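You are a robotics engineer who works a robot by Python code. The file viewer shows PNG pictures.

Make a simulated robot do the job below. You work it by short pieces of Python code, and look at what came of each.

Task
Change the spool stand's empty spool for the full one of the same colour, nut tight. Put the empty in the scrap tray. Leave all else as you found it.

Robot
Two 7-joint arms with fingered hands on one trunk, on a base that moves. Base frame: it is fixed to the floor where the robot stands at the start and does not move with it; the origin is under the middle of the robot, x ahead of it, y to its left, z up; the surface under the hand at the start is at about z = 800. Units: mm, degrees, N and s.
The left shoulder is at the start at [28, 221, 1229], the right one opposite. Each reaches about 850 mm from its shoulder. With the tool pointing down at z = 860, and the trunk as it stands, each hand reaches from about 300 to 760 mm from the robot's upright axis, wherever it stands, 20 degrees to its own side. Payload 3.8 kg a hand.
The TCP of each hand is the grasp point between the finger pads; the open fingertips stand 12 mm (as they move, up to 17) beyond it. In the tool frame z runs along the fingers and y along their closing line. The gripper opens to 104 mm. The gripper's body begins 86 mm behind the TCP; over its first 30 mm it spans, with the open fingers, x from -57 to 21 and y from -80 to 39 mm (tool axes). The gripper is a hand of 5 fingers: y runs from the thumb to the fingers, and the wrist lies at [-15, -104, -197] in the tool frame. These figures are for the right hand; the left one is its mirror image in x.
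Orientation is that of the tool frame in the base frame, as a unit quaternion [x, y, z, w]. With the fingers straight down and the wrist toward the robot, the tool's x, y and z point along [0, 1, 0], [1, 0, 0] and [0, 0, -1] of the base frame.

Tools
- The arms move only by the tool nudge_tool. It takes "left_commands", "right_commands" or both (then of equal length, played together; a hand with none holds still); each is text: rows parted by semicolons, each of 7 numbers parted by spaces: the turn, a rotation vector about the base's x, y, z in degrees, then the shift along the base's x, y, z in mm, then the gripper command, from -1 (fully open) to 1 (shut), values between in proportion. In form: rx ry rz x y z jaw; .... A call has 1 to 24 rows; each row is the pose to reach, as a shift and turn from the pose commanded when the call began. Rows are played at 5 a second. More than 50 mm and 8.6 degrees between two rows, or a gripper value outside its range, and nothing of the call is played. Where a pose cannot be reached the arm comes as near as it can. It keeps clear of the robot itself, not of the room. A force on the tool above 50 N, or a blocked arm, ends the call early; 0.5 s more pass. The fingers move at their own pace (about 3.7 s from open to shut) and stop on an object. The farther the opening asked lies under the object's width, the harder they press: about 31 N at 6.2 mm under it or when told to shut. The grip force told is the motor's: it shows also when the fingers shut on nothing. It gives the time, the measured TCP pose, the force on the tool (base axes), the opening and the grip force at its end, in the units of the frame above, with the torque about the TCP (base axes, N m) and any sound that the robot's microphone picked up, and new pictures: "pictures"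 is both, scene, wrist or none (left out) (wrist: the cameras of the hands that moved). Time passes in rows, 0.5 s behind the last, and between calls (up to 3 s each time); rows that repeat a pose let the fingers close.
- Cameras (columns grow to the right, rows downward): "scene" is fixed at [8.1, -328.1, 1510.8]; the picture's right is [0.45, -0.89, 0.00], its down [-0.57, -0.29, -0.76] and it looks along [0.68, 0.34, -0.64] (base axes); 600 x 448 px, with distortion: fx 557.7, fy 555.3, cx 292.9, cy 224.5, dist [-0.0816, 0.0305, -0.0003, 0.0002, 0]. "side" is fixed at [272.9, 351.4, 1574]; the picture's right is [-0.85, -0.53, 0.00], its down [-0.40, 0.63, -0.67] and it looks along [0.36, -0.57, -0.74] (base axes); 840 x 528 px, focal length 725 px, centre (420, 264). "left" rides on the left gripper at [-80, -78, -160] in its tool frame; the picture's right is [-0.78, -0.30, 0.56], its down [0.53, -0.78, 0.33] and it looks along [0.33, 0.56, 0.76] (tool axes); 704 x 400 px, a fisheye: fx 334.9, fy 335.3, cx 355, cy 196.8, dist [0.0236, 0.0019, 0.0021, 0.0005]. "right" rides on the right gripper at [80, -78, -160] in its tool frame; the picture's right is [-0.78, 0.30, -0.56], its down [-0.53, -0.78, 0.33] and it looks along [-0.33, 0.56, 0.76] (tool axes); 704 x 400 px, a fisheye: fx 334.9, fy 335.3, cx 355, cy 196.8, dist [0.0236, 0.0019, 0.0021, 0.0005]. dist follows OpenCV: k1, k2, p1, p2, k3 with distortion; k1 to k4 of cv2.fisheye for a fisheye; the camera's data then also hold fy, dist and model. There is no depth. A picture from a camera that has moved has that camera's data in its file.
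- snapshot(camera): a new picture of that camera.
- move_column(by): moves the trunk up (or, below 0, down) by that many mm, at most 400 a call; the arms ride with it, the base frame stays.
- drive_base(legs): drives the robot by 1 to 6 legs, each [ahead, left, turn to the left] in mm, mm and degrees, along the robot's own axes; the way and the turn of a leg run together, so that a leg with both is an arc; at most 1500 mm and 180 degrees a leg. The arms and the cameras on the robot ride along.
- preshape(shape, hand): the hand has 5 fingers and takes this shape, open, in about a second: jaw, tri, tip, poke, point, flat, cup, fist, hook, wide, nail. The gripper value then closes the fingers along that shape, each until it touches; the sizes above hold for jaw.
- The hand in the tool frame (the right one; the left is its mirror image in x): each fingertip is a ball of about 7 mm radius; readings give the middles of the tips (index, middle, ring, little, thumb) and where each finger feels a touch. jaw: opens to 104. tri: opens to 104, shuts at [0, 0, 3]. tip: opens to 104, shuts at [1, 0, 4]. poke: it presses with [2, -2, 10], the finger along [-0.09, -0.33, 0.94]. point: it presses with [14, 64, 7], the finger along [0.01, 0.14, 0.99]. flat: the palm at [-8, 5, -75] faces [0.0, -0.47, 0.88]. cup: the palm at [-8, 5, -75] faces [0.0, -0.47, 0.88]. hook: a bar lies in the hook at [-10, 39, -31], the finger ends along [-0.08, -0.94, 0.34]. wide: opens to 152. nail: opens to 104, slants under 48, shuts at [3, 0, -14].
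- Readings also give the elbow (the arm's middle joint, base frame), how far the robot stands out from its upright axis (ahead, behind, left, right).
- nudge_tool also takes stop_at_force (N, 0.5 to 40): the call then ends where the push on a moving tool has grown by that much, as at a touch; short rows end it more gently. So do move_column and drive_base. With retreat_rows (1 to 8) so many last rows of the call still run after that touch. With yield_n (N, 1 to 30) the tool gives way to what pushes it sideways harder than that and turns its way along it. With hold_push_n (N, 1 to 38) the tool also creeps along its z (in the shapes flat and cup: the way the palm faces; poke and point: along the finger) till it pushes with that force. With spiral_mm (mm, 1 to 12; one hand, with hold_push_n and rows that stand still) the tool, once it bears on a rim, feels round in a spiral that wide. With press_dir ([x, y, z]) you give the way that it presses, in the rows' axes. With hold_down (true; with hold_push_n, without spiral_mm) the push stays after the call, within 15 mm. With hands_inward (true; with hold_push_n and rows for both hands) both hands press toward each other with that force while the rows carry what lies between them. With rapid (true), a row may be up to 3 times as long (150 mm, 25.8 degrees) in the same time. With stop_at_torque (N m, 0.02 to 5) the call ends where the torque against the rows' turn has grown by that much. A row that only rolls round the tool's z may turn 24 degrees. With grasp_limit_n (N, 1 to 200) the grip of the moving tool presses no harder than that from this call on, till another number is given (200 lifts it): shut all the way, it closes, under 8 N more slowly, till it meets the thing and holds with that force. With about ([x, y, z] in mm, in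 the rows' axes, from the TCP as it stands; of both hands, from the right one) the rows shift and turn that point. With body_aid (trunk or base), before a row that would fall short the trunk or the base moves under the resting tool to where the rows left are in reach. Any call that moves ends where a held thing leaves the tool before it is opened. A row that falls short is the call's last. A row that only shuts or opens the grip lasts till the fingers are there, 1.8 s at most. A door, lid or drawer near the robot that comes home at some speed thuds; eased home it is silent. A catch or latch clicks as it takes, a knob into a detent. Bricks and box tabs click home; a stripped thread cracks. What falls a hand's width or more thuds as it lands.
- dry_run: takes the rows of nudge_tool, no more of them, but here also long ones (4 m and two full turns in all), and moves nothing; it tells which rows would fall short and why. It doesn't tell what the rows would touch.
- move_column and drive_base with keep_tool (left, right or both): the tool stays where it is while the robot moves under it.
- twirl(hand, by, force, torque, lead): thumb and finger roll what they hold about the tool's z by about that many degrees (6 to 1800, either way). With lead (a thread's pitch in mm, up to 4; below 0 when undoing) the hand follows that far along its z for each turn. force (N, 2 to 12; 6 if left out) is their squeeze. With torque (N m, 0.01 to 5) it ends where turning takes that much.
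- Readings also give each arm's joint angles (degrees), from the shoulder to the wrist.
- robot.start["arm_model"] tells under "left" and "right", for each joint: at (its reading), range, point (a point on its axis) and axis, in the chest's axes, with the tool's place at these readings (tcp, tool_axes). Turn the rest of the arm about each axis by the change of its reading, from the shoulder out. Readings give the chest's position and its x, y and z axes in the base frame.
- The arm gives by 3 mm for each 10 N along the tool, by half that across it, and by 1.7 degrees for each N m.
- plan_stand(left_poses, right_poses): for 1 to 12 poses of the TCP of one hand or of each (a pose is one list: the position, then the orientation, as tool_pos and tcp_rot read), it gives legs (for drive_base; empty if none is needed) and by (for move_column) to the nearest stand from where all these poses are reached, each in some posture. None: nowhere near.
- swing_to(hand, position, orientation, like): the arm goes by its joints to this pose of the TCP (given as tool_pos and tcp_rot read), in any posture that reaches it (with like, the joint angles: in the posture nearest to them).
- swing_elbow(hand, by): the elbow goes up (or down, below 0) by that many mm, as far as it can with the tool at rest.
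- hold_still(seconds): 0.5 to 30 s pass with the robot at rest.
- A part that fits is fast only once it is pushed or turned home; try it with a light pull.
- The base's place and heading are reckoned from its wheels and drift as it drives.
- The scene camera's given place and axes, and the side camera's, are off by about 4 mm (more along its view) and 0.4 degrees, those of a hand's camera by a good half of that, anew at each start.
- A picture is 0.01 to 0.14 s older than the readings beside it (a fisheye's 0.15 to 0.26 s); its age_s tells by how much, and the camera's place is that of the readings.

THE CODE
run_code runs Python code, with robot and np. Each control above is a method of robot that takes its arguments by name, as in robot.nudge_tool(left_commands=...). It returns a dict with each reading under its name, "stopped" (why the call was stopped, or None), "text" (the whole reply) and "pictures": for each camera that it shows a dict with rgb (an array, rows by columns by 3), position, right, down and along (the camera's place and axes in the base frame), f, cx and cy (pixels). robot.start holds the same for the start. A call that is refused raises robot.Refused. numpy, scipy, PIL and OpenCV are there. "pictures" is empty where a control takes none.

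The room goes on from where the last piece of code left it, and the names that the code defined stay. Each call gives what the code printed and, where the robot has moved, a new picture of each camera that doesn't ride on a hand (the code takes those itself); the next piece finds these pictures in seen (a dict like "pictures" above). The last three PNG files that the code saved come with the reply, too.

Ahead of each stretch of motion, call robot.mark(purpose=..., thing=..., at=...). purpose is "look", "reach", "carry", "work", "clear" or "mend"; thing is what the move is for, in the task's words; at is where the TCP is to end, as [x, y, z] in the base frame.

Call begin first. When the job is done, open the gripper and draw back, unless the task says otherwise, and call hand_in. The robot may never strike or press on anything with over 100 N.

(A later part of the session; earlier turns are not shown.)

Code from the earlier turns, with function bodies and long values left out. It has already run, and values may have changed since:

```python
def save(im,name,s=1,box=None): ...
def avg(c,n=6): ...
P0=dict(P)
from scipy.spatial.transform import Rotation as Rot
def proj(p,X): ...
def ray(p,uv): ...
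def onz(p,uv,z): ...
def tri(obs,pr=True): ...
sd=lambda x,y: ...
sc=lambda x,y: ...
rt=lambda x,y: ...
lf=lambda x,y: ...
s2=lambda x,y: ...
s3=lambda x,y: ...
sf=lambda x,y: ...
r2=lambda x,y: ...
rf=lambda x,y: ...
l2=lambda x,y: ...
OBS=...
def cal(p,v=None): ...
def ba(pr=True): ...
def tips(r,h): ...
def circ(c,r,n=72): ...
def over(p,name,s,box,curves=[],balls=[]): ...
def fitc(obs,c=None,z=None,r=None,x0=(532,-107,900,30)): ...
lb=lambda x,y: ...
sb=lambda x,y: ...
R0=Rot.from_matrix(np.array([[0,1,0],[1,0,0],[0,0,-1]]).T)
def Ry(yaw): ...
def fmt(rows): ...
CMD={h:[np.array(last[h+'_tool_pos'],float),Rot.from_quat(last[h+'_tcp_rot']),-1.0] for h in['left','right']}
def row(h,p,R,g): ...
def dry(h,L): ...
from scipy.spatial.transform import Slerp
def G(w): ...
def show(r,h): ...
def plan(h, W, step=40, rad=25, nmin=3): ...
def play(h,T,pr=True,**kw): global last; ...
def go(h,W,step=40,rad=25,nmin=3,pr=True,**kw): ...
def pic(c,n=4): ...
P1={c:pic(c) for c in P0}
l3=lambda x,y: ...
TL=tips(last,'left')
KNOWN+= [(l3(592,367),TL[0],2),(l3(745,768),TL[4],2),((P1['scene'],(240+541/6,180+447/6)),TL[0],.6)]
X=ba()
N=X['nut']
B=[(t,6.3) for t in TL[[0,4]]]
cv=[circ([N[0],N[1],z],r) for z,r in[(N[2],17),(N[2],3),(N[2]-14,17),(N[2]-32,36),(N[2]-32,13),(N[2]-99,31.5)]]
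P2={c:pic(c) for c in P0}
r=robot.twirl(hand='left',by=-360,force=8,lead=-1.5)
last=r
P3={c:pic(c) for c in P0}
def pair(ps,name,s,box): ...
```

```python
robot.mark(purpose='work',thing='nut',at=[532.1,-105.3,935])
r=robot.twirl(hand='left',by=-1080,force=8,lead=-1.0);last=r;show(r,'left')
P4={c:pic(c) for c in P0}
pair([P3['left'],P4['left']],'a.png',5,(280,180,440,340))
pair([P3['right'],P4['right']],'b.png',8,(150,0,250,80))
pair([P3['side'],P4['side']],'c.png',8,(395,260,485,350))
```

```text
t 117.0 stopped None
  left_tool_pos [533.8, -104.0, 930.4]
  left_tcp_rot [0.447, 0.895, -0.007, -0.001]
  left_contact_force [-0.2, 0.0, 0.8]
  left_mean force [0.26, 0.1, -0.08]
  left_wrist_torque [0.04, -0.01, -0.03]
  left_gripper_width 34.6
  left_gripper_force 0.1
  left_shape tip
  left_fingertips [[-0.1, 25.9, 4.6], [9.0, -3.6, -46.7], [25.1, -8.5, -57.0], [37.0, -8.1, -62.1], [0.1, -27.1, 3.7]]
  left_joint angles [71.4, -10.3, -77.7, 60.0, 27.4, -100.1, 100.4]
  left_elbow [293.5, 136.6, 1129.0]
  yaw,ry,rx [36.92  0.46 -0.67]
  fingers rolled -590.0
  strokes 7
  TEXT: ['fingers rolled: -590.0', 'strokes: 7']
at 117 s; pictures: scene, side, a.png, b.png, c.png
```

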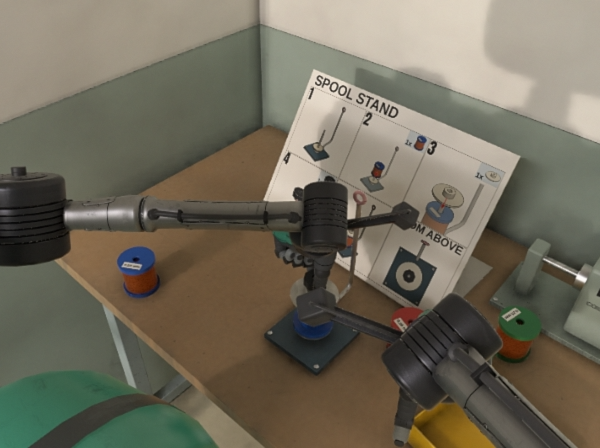

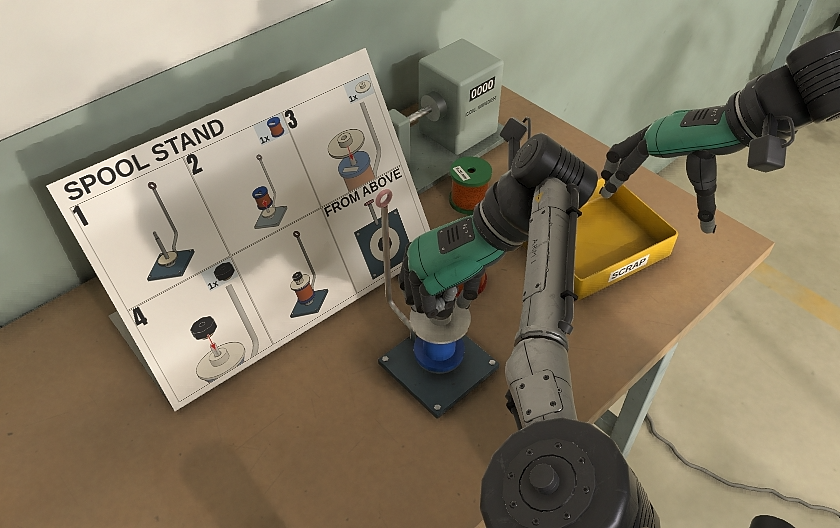

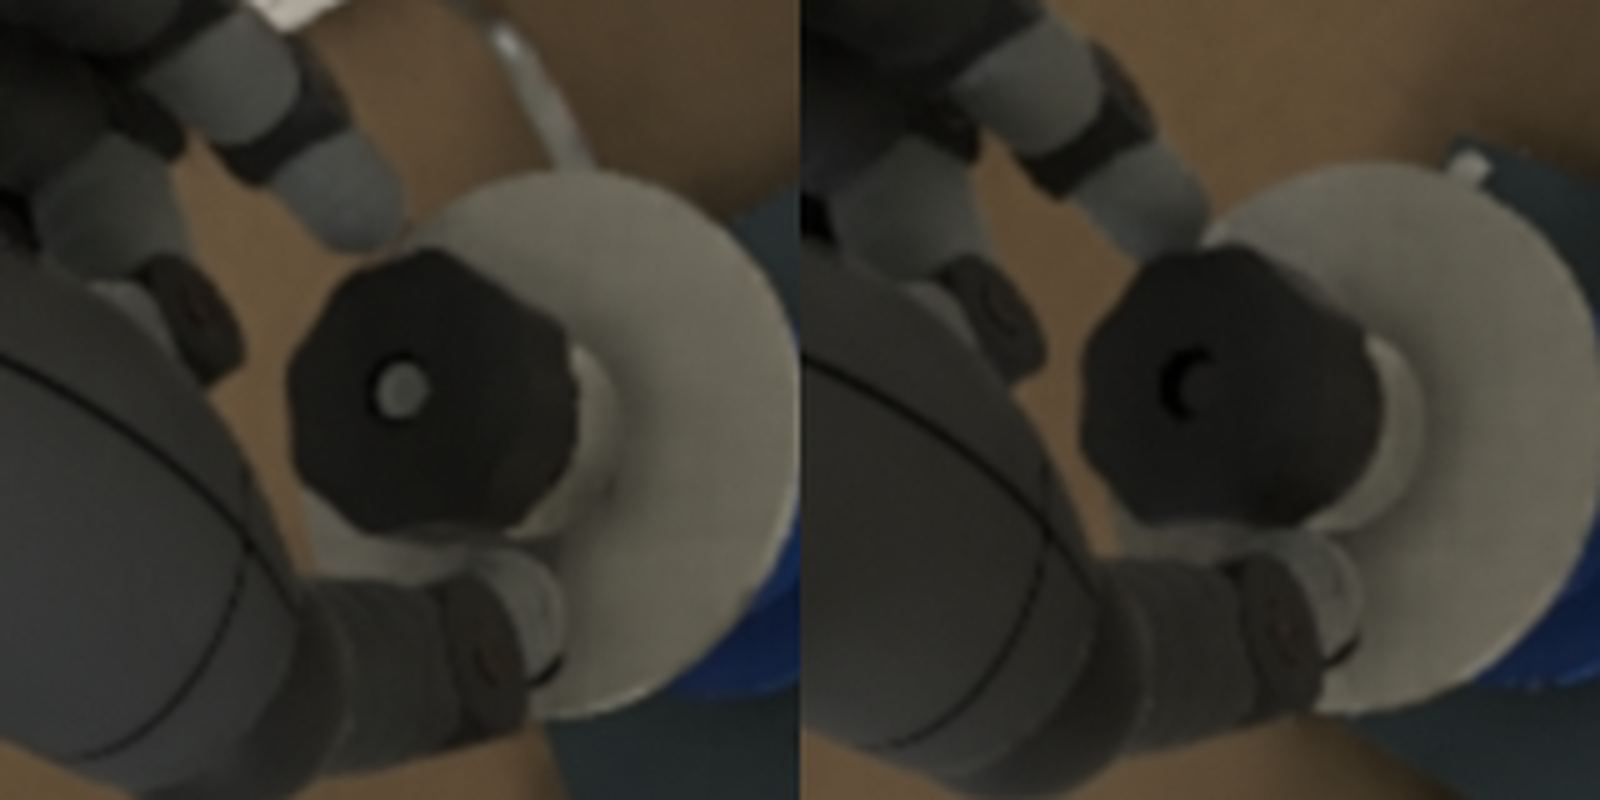

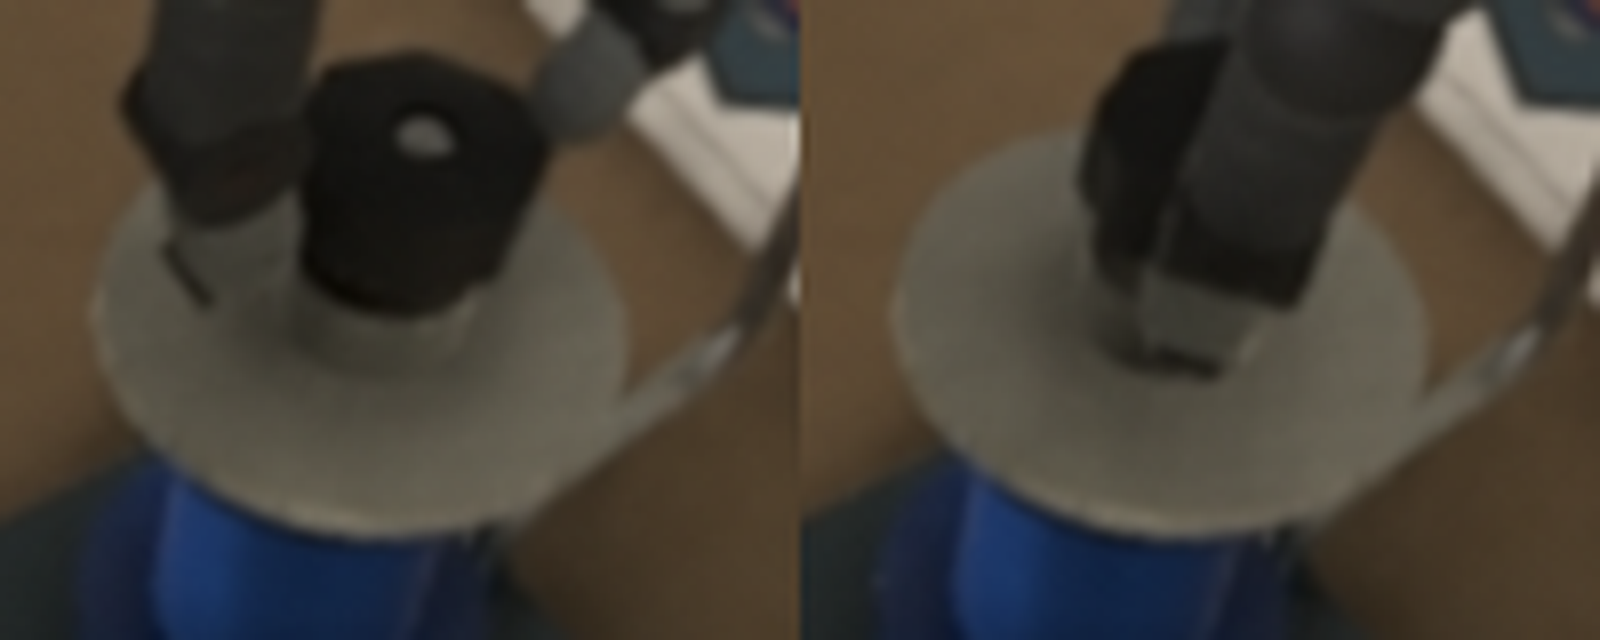

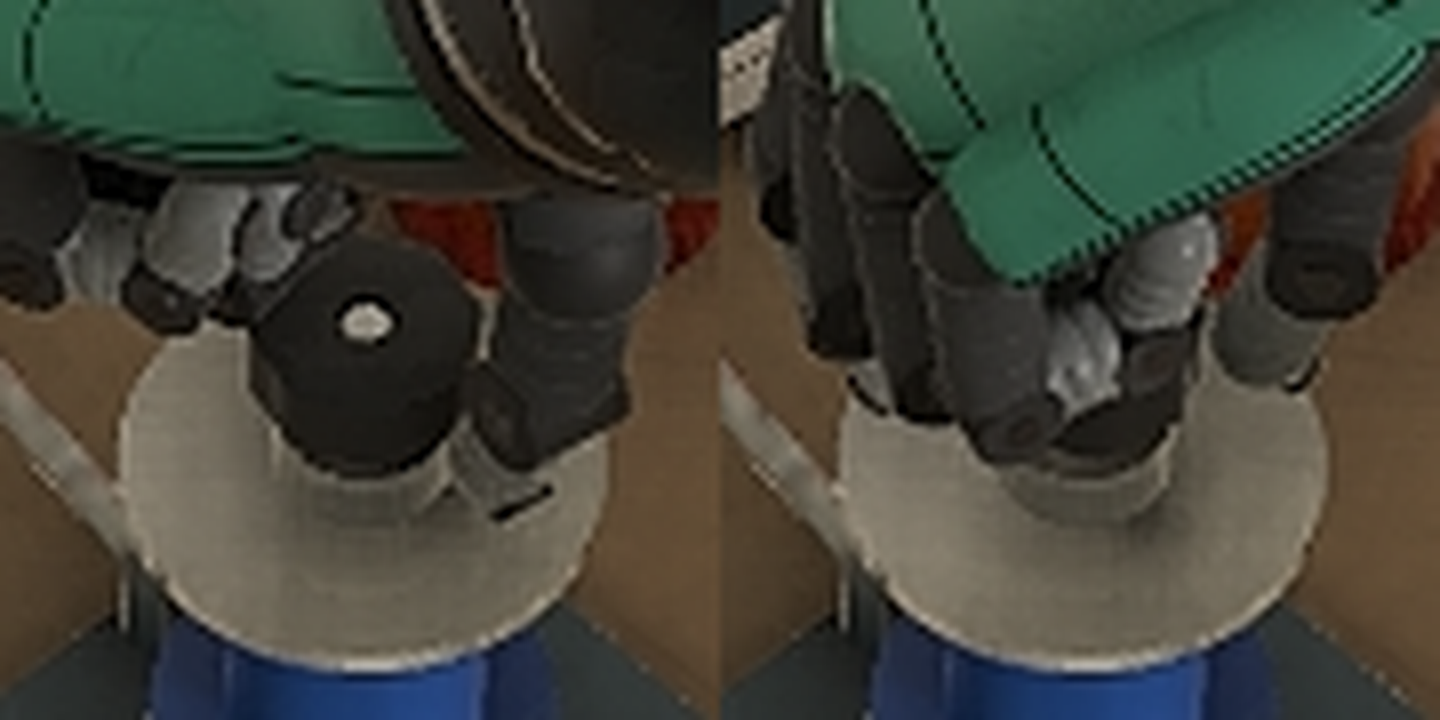

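```python
from scipy.ndimage import map_coordinates, gaussian_filter
from scipy.spatial import ConvexHull
def sync(h,g=None):
    CMD[h]=[np.array(last[h+'_tool_pos'],float),Rot.from_quat(last[h+'_tcp_rot']),CMD[h][2] if g is None else g]
sync('left',G(35))
def octa(c,zt,a,r=16.2,h=13.5):
    t=np.radians(a+45*np.arange(9));top=np.stack([c[0]+r*np.cos(t),c[1]+r*np.sin(t),0*t+zt],1);return top,top-[0,0,h]
def dens(P_,n=8): return np.concatenate([np.linspace(P_[i],P_[i+1],n,endpoint=False) for i in range(len(P_)-1)])
def nutscore(p,g,v):
    top,bot=octa(v[:2],v[2],v[3]);u=proj(p,np.r_[top[:8],bot[:8]]);H=u[ConvexHull(u).vertices];s=0;Lt=0
    for i in range(len(H)):
        a,b=H[i],H[(i+1)%len(H)];L=np.linalg.norm(b-a);n=np.array([b[1]-a[1],a[0]-b[0]])/L
        q=a+np.linspace(.05,.95,10)[:,None]*(b-a)-.5
        s+=L*np.mean(np.clip(map_coordinates(g,(q+n).T[::-1],order=1)-map_coordinates(g,(q-n).T[::-1],order=1),-20,60));Lt+=L
    return s/Lt
from scipy.optimize import minimize
def fitnut(p,z0=937):
    q=cal(p);g=p['rgb'].astype(float).mean(2);best=[]
    for z in np.arange(z0-4,z0+8,1.):
        for a in range(0,45,5): best.append((nutscore(q,g,[N[0],N[1],z,a]),z,a))
    _,z,a=max(best)
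    s=minimize(lambda v:-nutscore(q,g,[N[0],N[1],z+v[0],a+5*v[1]]),[0,0],method='Nelder-Mead',options={'initial_simplex':[[0,0],[.5,0],[0,.5]]})
    return round(z+s.x[0],1),round((a+5*s.x[1])%45,1),round(-s.fun,1)
for Q in [P1,P2,P3,P4]: print(fitnut(Q['left']))
z,a,_=fitnut(P4['left'])
over(P4['left'],'a.png',7,(280,180,440,340),[dens(x) for x in octa(N,z,a)])
dry('left',[((532,-105.5,934),0),((532,-105.5,934),-50),((532,-105.5,934),-105),((532,-105.5,934),-30),((532,-105.5,934),42)])
print(last['text'])
```

```text
(np.float64(935.5), np.float64(8.2), np.float64(31.3))
(np.float64(931.0), np.float64(16.4), np.float64(10.5))
(np.float64(931.7), np.float64(20.3), np.float64(13.5))
(np.float64(933.9), np.float64(37.1), np.float64(13.8))
left every row is in reach
left fingertips at the last pose, as now bent (base frame): [[551.0, -89.0, 931.0], [522.0, -102.0, 982.0], [509.0, -93.0, 992.0], [501.0, -84.0, 997.0], [511.0, -124.0, 931.0]]
clock: 117.0
left_tool_pos: [533.8, -104.0, 930.4]
left_tcp_rot: [0.447, 0.895, -0.007, -0.001]
left_contact_force: [-0.2, 0.0, 0.8]
left_mean force: [0.26, 0.1, -0.08]
left_wrist_torque: [0.04, -0.01, -0.03]
left_gripper_width: 34.6
left_gripper_force: 0.1
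left_shape: tip
left_fingertips: [[-0.1, 25.9, 4.6], [9.0, -3.6, -46.7], [25.1, -8.5, -57.0], [37.0, -8.1, -62.1], [0.1, -27.1, 3.7]]
left_joint angles: [71.4, -10.3, -77.7, 60.0, 27.4, -100.1, 100.4]
left_elbow: [293.5, 136.6, 1129.0]
right_tool_pos: [366.9, -301.5, 1009.2]
right_tcp_rot: [0.708, 0.707, 0.0, 0.0]
right_contact_force: [0.1, -0.5, 0.1]
right_mean force: [-0.05, -0.04, -0.02]
right_wrist_torque: [0.01, 0.02, -0.01]
right_gripper_width: 103.6
right_gripper_force: 0.1
right_shape: jaw
right_fingertips: [[5.3, 57.8, 2.8], [-11.0, 59.2, 4.1], [-27.8, 58.4, 0.1], [-43.4, 57.1, -18.9], [0.0, -59.1, 2.0]]
right_joint angles: [26.5, 111.9, -34.3, 143.4, 59.9, -44.6, 62.0]
right_elbow: [12.4, -497.3, 1328.2]
trunk travel left (down, up): [-304.0, 152.0]
robot x, y, heading: [0.3, 2.9, 0.0]
stands out: [580.0, 316.0, 300.0, 576.0]
chest position: [-11.1, -0.4, 1233.9]
chest axes: [[0.998, 0.0, -0.0629], [0.0, 1.0, 0.0001], [0.0629, -0.0001, 0.998]]
fingers rolled: -590.0
strokes: 7
at 117 s; pictures: scene, side, a.png
```

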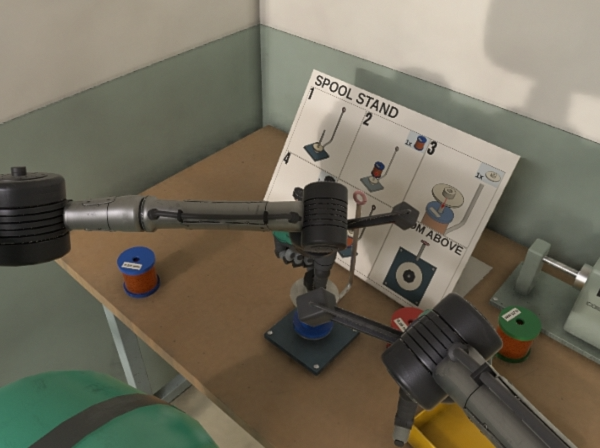

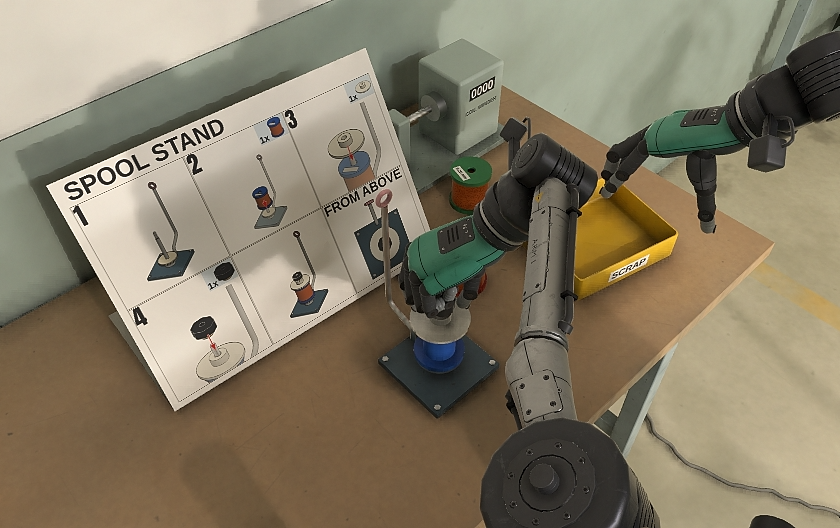

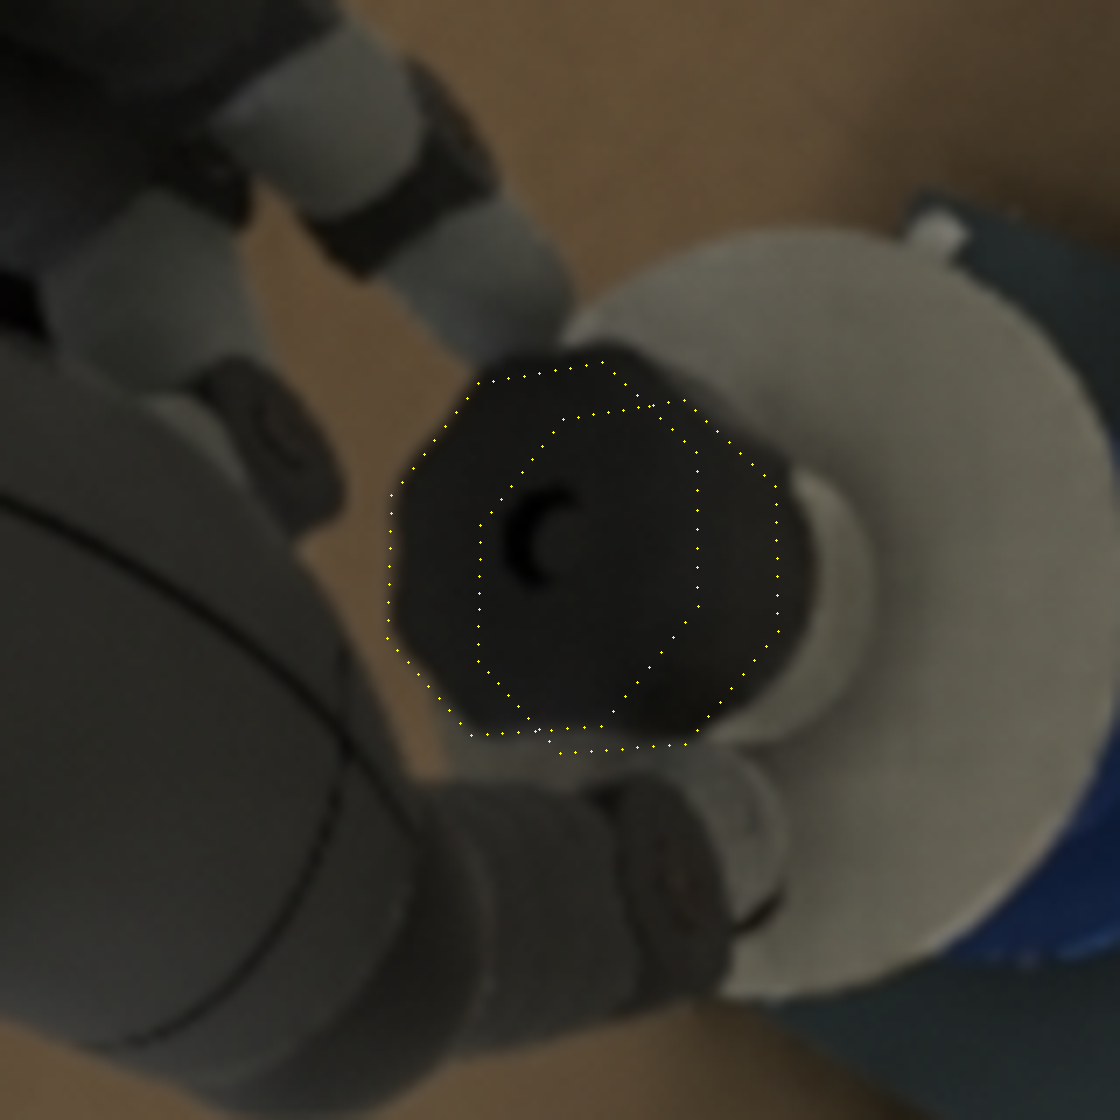

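```python
def circscore(q,g,c,r,sign=0):
    u=proj(q,circ(c,r,121))[:-1];ui=proj(q,circ(c,r-.6,121))[:-1]-.5;uo=proj(q,circ(c,r+.6,121))[:-1]-.5
    d=np.stack([map_coordinates(g[...,k],ui.T[::-1],order=1)-map_coordinates(g[...,k],uo.T[::-1],order=1) for k in range(3)],1)
    return np.mean(np.clip(d[:,2]*sign,-5,25)) if sign else np.mean(np.clip(np.linalg.norm(d,axis=1),0,30))
def fitcirc(p,c,r,sign=1,rng=4):
    q=cal(p);g=p['rgb'].astype(float)
    _,x,y=max((circscore(q,g,[c[0]+a,c[1]+b,c[2]],r,sign),c[0]+a,c[1]+b) for a in np.arange(-rng,rng+.1,.5) for b in np.arange(-rng,rng+.1,.5))
    s=minimize(lambda v:-circscore(q,g,[x+v[0],y+v[1],c[2]],r+v[2],sign),[0,0,0],method='Nelder-Mead',options={'initial_simplex':np.r_[[[0,0,0]],np.eye(3)*.3]})
    return np.array([x+s.x[0],y+s.x[1],c[2]]),r+s.x[2],-s.fun
def fitnut(p,z0=937):
    c,rr,_=fitcirc(p,[N[0],N[1],903.0],36)
    q=cal(p);g=p['rgb'].astype(float).mean(2);best=[]
    for z in np.arange(z0-4,z0+8,1.):
        for a in range(0,45,5): best.append((nutscore(q,g,[c[0],c[1],z,a]),z,a))
    _,z,a=max(best)
    e=np.cross(c-q['position'],[0,0,1]);e/=np.linalg.norm(e)
    s=minimize(lambda v:-nutscore(q,g,[c[0]+e[0]*v[2],c[1]+e[1]*v[2],z+v[0],a+5*v[1]]),[0,0,0],method='Nelder-Mead',options={'initial_simplex':np.r_[[[0,0,0]],np.eye(3)*.5]})
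    return (c+e*s.x[2])[:2].round(1),float(round(z+s.x[0],1)),float(round((a+5*s.x[1])%45,1)),float(round(-s.fun,1)),float(round(rr,1)),float(round(s.x[2],1))
for Q in [P1,P2,P3,P4]: print(fitnut(Q['left']),Q['left']['position'])
c,z,a,*_=fitnut(P4['left'])
over(P4['left'],'a.png',7,(280,180,450,340),[dens(x) for x in octa(c,z,a)]+[circ([*c,903],36)])
```

```text
(array([ 531.9, -105.3]), 935.2, 8.3, 30.8, 36.6, -0.1) [ 438.  -163.7 1121.9]
(array([ 531.2, -108.5]), 934.9, 8.7, 30.6, 36.3, -0.0) [ 437.  -164.8 1091. ]
(array([ 531.2, -108.1]), 936.2, 38.9, 29.8, 36.2, -0.2) [ 441.9 -164.2 1092.7]
(array([ 532.7, -109.2]), 938.5, 36.5, 21.5, 36.2, 0.1) [ 521.2 -214.6 1093.1]
at 117 s; pictures: a.png
```

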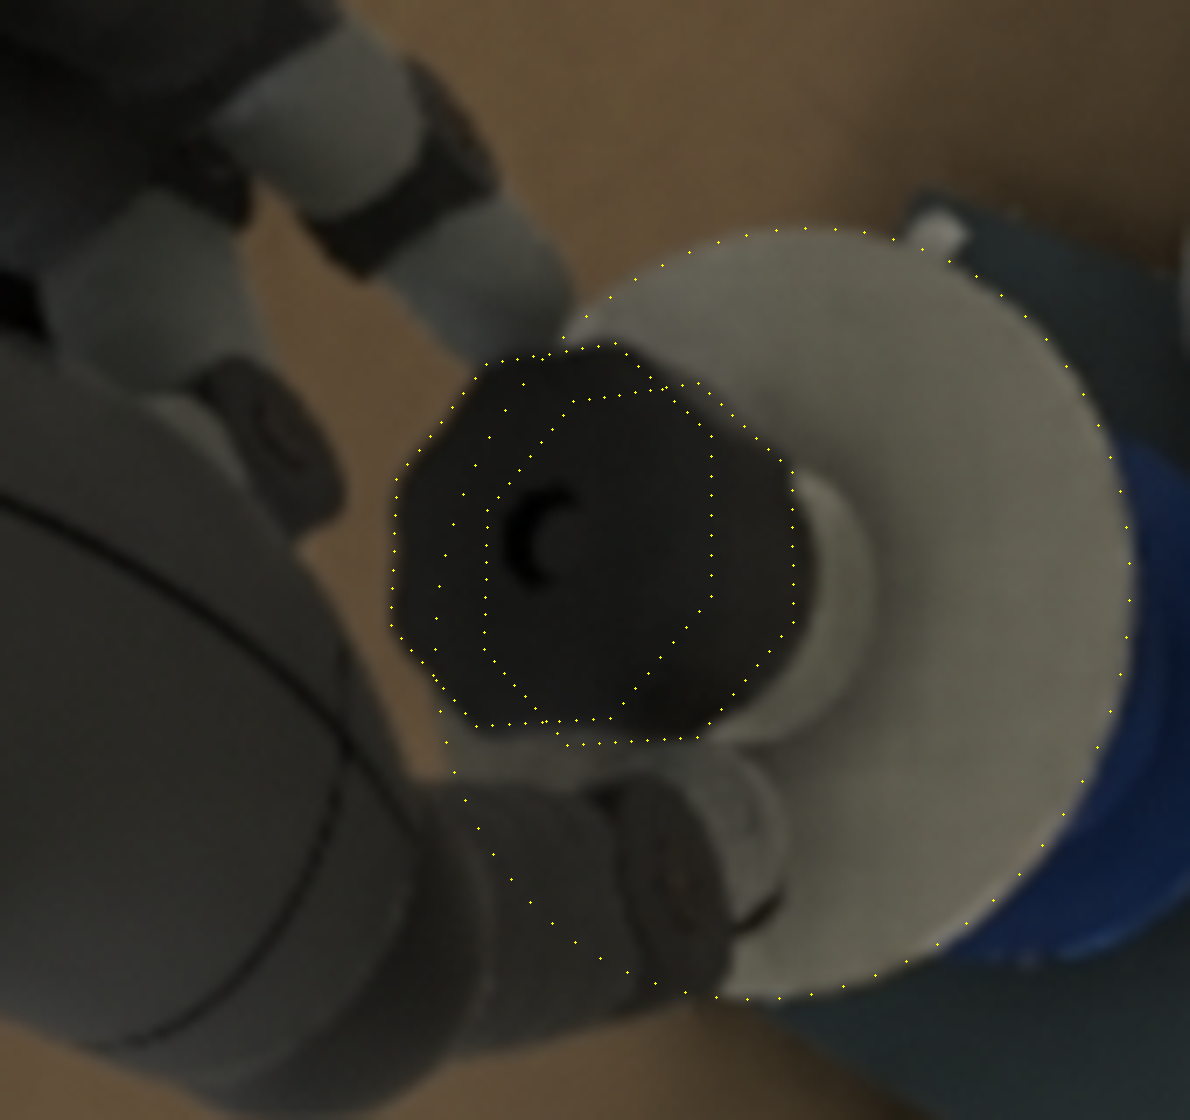

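```python
for i in range(2):
    r=robot.snapshot(camera='left');print([k for k in r],r['text'][:300]);p=r['pictures']['left'];print(p['position'],p['along'],p['right'])
CM={'left':(np.array([-80,-78,-160.]),None),'right':(np.array([80,-78,-160.]),None)}
RD=[([553.5,172.6,1034.1],[0.707,0.707,-0.001,0.0]),([532.5,-106.1,961.9],[0.789,0.615,0.001,0.002]),([531.3,-104.3,929.9],[0.789,0.615,0.001,0.002]),([533.9,-105.2,930.2],[0.785,0.619,-0.009,0.005]),([533.8,-104.0,930.4],[0.447,0.895,-0.007,-0.001])]
for Q,(t,q) in zip([P0,P1,P2,P3,P4],RD):
    p=Q['left'];R=Rot.from_quat(q)
    print(R.inv().apply(p['position']-t).round(1),R.inv().apply(p['along']).round(4),R.inv().apply(p['right']).round(4),p['along'])
for Q in [P0,P1,P2,P3,P4]:
    p=Q['right'];print(p['position'],p['along'],fitcirc(p,[N[0],N[1],903],36.2),fitcirc(Q['side'],[N[0],N[1],903],36.2))
```

```text
['stopped', 'text', 'taken', 'pictures'] taken
[ 521.2 -214.6 1093.1] [ 0.2366  0.5912 -0.771 ] [ 0.2255 -0.8054 -0.5483]
['stopped', 'text', 'taken', 'pictures'] taken
[ 521.2 -214.6 1093.1] [ 0.2366  0.5912 -0.771 ] [ 0.2255 -0.8054 -0.5483]
[ -81.3  -77.4 -159.2] [0.3355 0.5555 0.7608] [-0.7755 -0.2956  0.5578] [ 0.5544  0.3344 -0.7621]
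[ -79.1  -76.9 -160.3] [0.3329 0.5534 0.7634] [-0.777  -0.2978  0.5546] [ 0.621   0.1863 -0.7613]
[ -81.8  -76.  -161.4] [0.3323 0.5539 0.7634] [-0.7763 -0.2989  0.555 ] [ 0.6213  0.1856 -0.7613]
[ -82.1  -76.2 -160.6] [0.3355 0.5556 0.7608] [-0.7758 -0.2955  0.5577] [ 0.6124  0.1821 -0.7693]
[ -81.6  -78.7 -161.3] [0.3339 0.5546 0.7621] [-0.7769 -0.2961  0.5558] [ 0.2366  0.5912 -0.771 ]
[ 287.2 -222.2 1169.4] [ 0.5557 -0.3343 -0.7612] (array([ 531.19303302, -106.25588621,  903.        ]), np.float64(36.9398166996725), np.float64(9.382528109516235)) (array([ 531.61256649, -105.30073911,  903.        ]), np.float64(36.56472291004744), np.float64(17.77953084398772))
[ 287.3 -222.4 1169.1] [ 0.5556 -0.3341 -0.7614] (array([ 531.05354703, -106.58979872,  903.        ]), np.float64(36.93128602472461), np.float64(9.672314664276673)) (array([ 531.67808594, -105.01629365,  903.        ]), np.float64(36.380858069308864), np.float64(16.423513314064916))
[ 287.3 -222.4 1169.1] [ 0.5556 -0.3341 -0.7614] (array([ 530.90913775, -106.78153718,  903.        ]), np.float64(36.806822012620714), np.float64(7.286236699052432)) (array([ 531.4616515 , -104.78110653,  903.        ]), np.float64(36.16105985000952), np.float64(14.074893798994518))
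[ 287.3 -222.4 1169.1] [ 0.5556 -0.3341 -0.7614] (array([ 530.70281965, -106.64525848,  903.        ]), np.float64(36.63054787897099), np.float64(7.793585184773603)) (array([ 531.51021958, -104.46491076,  903.        ]), np.float64(35.98401183208997), np.float64(14.896558844430153))
[ 287.3 -222.4 1169.1] [ 0.5555 -0.3342 -0.7614] (array([ 531.12490435, -106.53665512,  903.        ]), np.float64(37.00287549262737), np.float64(9.130409185597651)) (array([ 531.239904  , -104.46178794,  903.        ]), np.float64(35.927726921713884), np.float64(14.513342247448703))
at 117 s; pictures: none, as the robot has not moved
```

```python
AX=np.array([531.8,-105.5])
CMD['left'][0]=np.array([533.5,-103.4,931.0])
def ease(n):
    v=np.minimum(1,np.minimum(np.arange(n)+.7,n-np.arange(n)-.5)/2);return np.cumsum(v)/v.sum()
def yaw_of(h): return (CMD[h][1]*R0.inv()).as_euler('zyx',degrees=True)[0]
def swing(y1,z1,gopen,n=9):
    p0=CMD['left'][0];y0=yaw_of('left');p1=np.array([*AX,z1])
    T=[(p0,CMD['left'][1],gopen)]
    T+=[(p0+(p1-p0)*s,Ry(y0+(y1-y0)*s),gopen) for s in ease(n)]
    return T
def turn(y0,y1,z0,z1,n=10): return [(np.array([*AX,z0+(z1-z0)*s]),Ry(y0+(y1-y0)*s),1.0) for s in ease(n)]
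def brief(r,h='left'):
    e=(Rot.from_quat(r[h+'_tcp_rot'])*R0.inv()).as_euler('zyx',degrees=True)
    ex={k:r[k] for k in r if k not in robot.start and 'allow' not in k and 'mean force' not in k}
    print(r['clock'],r['stopped'],r[h+'_tool_pos'],e.round(1),'F',r.get(h+'_mean force',r[h+'_contact_force']),'T',r[h+'_wrist_torque'],'w',r[h+'_gripper_width'],r[h+'_gripper_force'],r[h+'_fingertips'][0],r[h+'_fingertips'][4],ex)
robot.mark(purpose='work',thing='nut',at=[*AX,937])
zg=935.0
T=swing(-76,zg,G(42),8);T.append((T[-1][0],T[-1][1],1.0))
r=play('left',T,False,grasp_limit_n=10);brief(r)
Pa=pic('left')
if not r['stopped']:
    r=play('left',turn(-76,40,zg,zg+2,9),False);brief(r)
P5={c:pic(c) for c in P0}
print(fitnut(Pa),fitnut(P5['left']))
pair([Pa,P5['left']],'a.png',5,(280,180,440,340))
```

```text
120.9 None [531.3, -106.6, 935.2] [-75.9   0.1  -0. ] F [-1.3, 1.7, 0.8] T [-0.02, -0.01, 0.0] w 29.4 4.3 [0.3, 21.1, 4.2] [-0.4, -22.0, 3.9] {'left_touch': [[0.9, 15.9, 4.1], None, None, None, [1.9, -16.5, 3.0]]}
123.2 None [532.4, -106.2, 935.8] [40.2 -0.1 -0. ] F [4.0, -2.0, -1.5] T [-0.03, -0.05, -0.03] w 27.7 9.8 [0.3, 21.1, 4.2] [-2.0, -20.9, 3.6] {'left_touch': [[1.2, 17.2, 3.5], None, None, None, [0.7, -15.6, 2.8]]}
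(array([ 530.2, -104. ]), 938.4, 37.5, 20.3, 36.2, 0.4) (array([ 532. , -110.6]), 938.7, 18.0, 21.9, 36.2, 0.3)
at 123 s; pictures: scene, side, a.png
```

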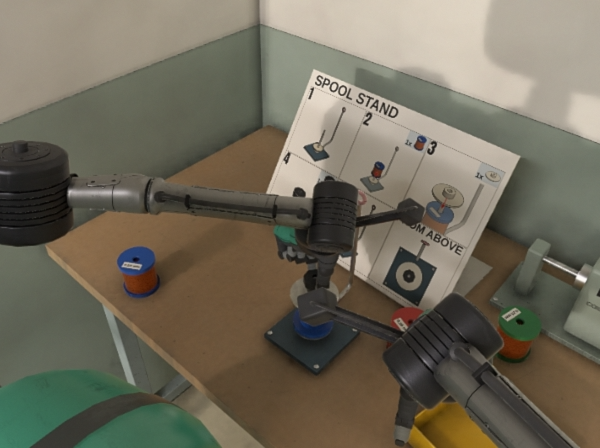

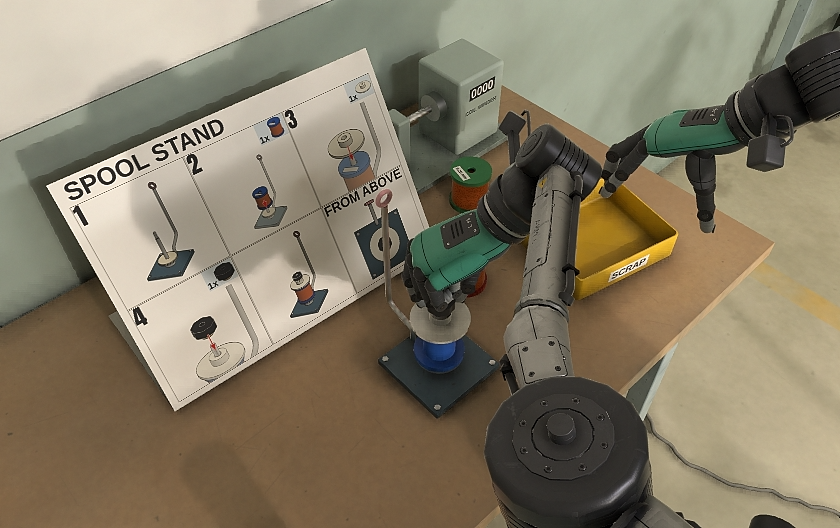

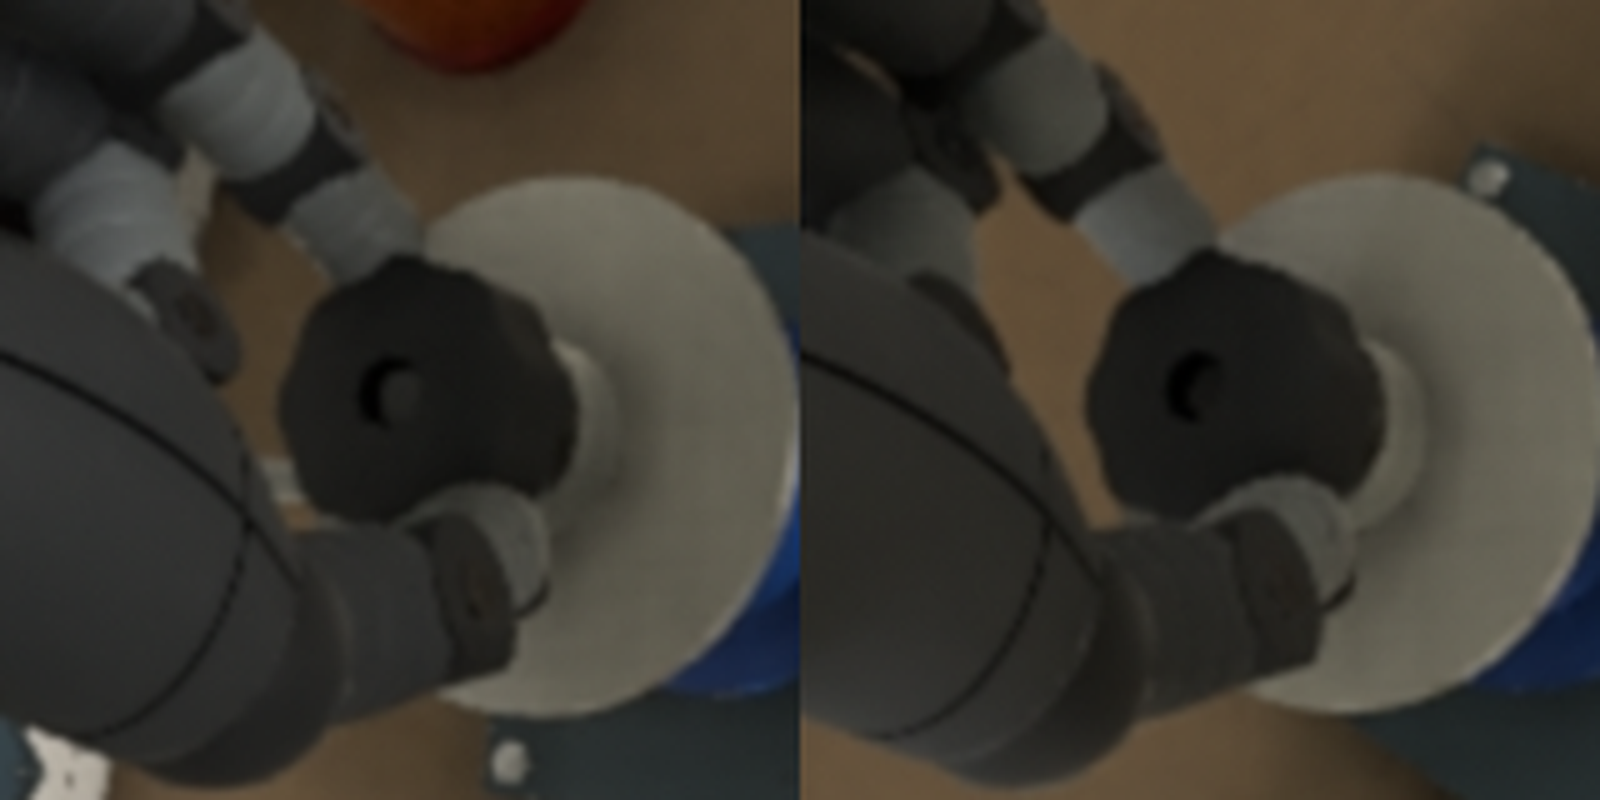

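```python
AX=np.array([532.3,-105.7]);zn=938.8;total=950+116
def undo(k):
    global zn,total,Pa
    for i in range(k):
        zg=zn-3.3
        robot.mark(purpose='work',thing='nut',at=[*AX,zg+2.5])
        T=swing(-95,zg,G(40),9);T.append((T[-1][0],T[-1][1],1.0))
        r=play('left',T,False,grasp_limit_n=10);brief(r)
        if r['stopped']: break
        r=play('left',turn(-95,40,zg,zg+2.5,9),False);brief(r);total+=135
        Pa=pic('left',2);f=fitnut(Pa,zn);zn+=135/360*1.25;print('   ',total,round(zn,1),f)
        if r['stopped'] or abs(f[1]-zn)>1.0 or np.linalg.norm(r['left_contact_force'])>12: break
    pair([P5['left'],Pa],'a.png',5,(280,180,440,340))
undo(5)
```

```text
128.2 None [531.5, -106.0, 935.1] [-94.9   0.2   0.1] F [-0.5, -1.1, 0.4] T [-0.02, 0.02, -0.04] w 25.6 4.9 [-0.1, 19.8, 5.6] [-0.2, -22.3, 2.8] {'left_touch': [[1.7, 15.1, 5.4], None, None, None, [0.9, -18.2, 2.7]]}
130.4 None [533.7, -106.6, 937.5] [40.2 -0.5 -0.2] F [3.8, -1.6, -3.0] T [-0.02, -0.07, -0.03] w 25.6 10.1 [0.4, 19.7, 4.2] [-1.5, -21.4, 2.8] {'left_touch': [[1.3, 15.5, 4.1], None, None, None, [0.6, -16.7, 3.6]]}
    1201 939.3 (array([ 533.4, -109. ]), 939.3, 18.3, 21.1, 36.3, 0.3)
135.7 None [532.1, -107.1, 937.0] [-94.7   0.3   0. ] F [-1.3, 0.2, 0.1] T [0.02, -0.01, -0.02] w 26.8 4.7 [0.0, 18.6, 4.3] [-0.1, -22.9, 3.1] {'left_touch': [[1.3, 15.2, 3.6], None, None, None, [0.6, -18.2, 3.0]]}
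137.9 None [534.6, -107.7, 937.4] [40.1 -0.4 -0. ] F [4.2, -1.1, -2.7] T [0.04, -0.03, 0.0] w 25.3 9.6 [-0.6, 20.3, 4.0] [-1.5, -21.9, 3.4] {'left_touch': [[1.2, 16.2, 5.2], None, None, None, [0.9, -17.2, 2.8]]}
    1336 939.7 (array([ 532.9, -109.6]), 939.5, 18.1, 22.3, 36.1, 0.3)
143.6 None [531.0, -106.0, 936.6] [-94.8   0.1  -0.1] F [-0.6, 1.6, 0.2] T [-0.02, -0.02, -0.02] w 27.5 5.7 [-0.7, 19.8, 4.3] [-0.1, -22.8, 2.9] {'left_touch': [[0.7, 15.1, 3.9], None, None, None, [1.8, -18.3, 3.2]]}
145.9 None [533.6, -106.0, 938.2] [40.5 -0.3 -0.4] F [4.5, -2.1, -1.9] T [-0.02, -0.04, -0.02] w 28.0 10.6 [-0.8, 20.0, 4.3] [-1.2, -21.2, 2.8] {'left_touch': [[-0.4, 17.1, 4.0], None, None, None, [1.2, -15.6, 2.7]]}
    1471 940.2 (array([ 531.3, -110. ]), 940.0, 15.3, 21.4, 36.3, 0.2)
151.2 None [532.4, -106.1, 937.3] [-95.    0.   -0.1] F [-1.3, -0.4, 0.2] T [-0.03, -0.02, 0.03] w 26.8 9.8 [0.2, 19.4, 4.1] [-0.9, -21.9, 3.2] {'left_touch': [[0.4, 15.1, 3.6], None, None, None, [1.5, -16.7, 3.5]]}
153.5 None [533.1, -106.8, 938.8] [40.5 -0.1 -0.2] F [1.6, -0.8, -0.3] T [0.03, -0.02, -0.03] w 23.6 5.0 [0.2, 19.4, 4.1] [-0.3, -21.3, 3.2] {'left_touch': [[-1.2, 16.1, 3.8], None, None, None, [1.4, -15.7, 3.4]]}
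    1606 940.7 (array([ 531.7, -109.8]), 941.8, 15.3, 21.6, 36.1, -0.1)
at 154 s; pictures: scene, side, a.png
```

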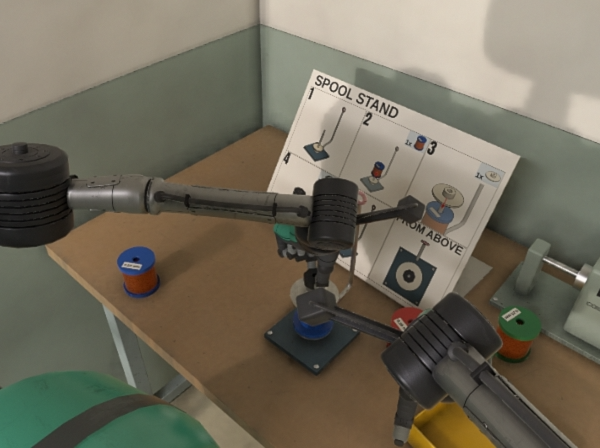

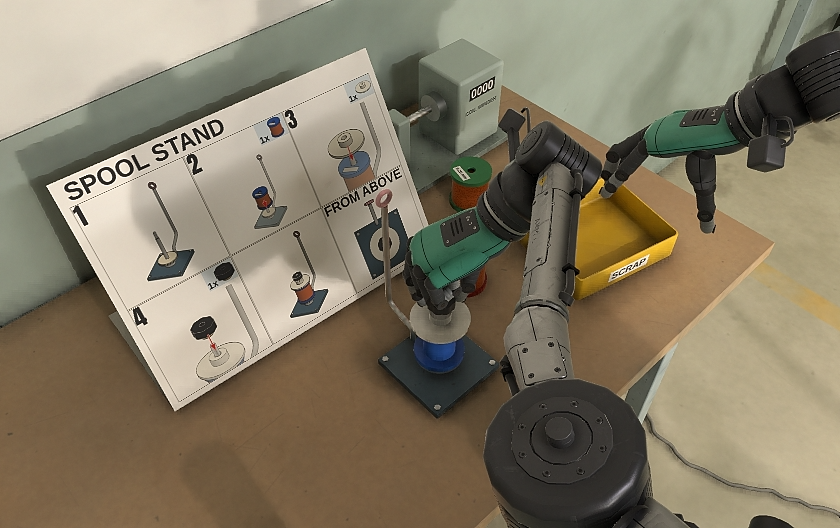

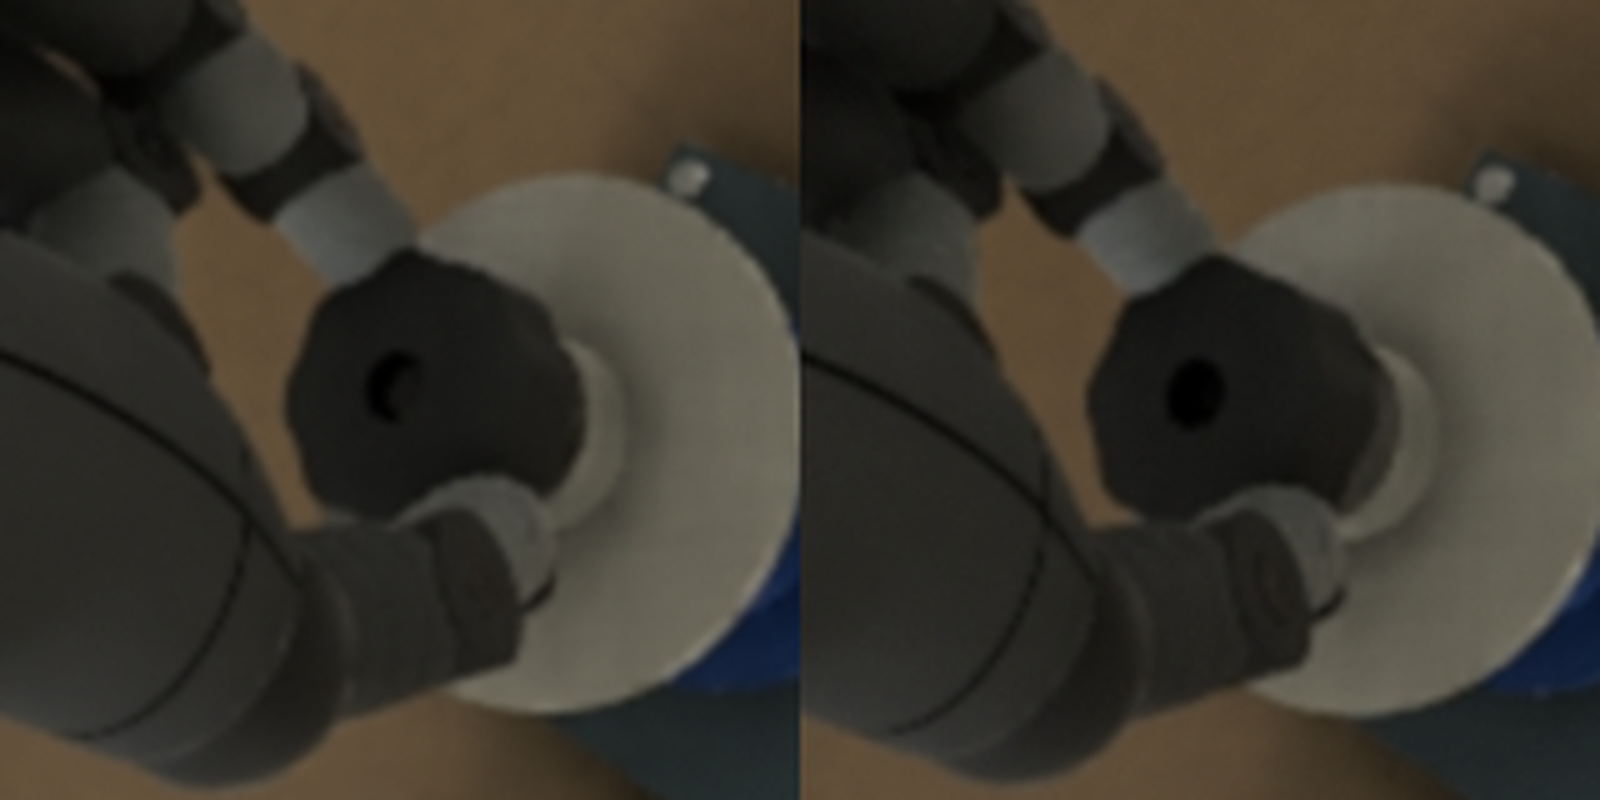

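```python
C=tri([(cal(P0['scene']),(260,24)),(cal(P0['left']),(207,22))])
print(onz(cal(P0['scene']),(0,121),C[2]).round())
NUTOFF=[CMD['left'][0].copy(),CMD['left'][1]];Pfree=Pa;print(NUTOFF[0])
robot.mark(purpose='carry',thing='nut',at=[532.8,-106,962])
r=go('left',[((532.8,-106,962),Ry(40),1.0)],step=6,pr=False,stop_at_force=5);brief(r)
P6={c:pic(c) for c in P0}
pair([Pfree,P6['left']],'a.png',5,(280,180,440,340))
pair([P5['right'],P6['right']],'b.png',8,(150,0,250,80))
```

```text
[1114.1  311.8 1047.2] [np.float64(0.4), np.float64(0.4)]
[ 521.  482. 1047.]
[ 532.3     -105.7      939.40625]
155.3 None [532.9, -107.6, 962.4] [40.4 -0.2  0.1] F [-1.0, 0.0, -0.6] T [0.0, -0.01, -0.03] w 25.0 4.4 [0.2, 19.4, 4.1] [-0.3, -21.3, 3.2] {'left_touch': [[-0.1, 15.1, 4.2], None, None, None, [1.2, -17.4, 2.6]]}
at 155 s; pictures: scene, side, a.png, b.png
```

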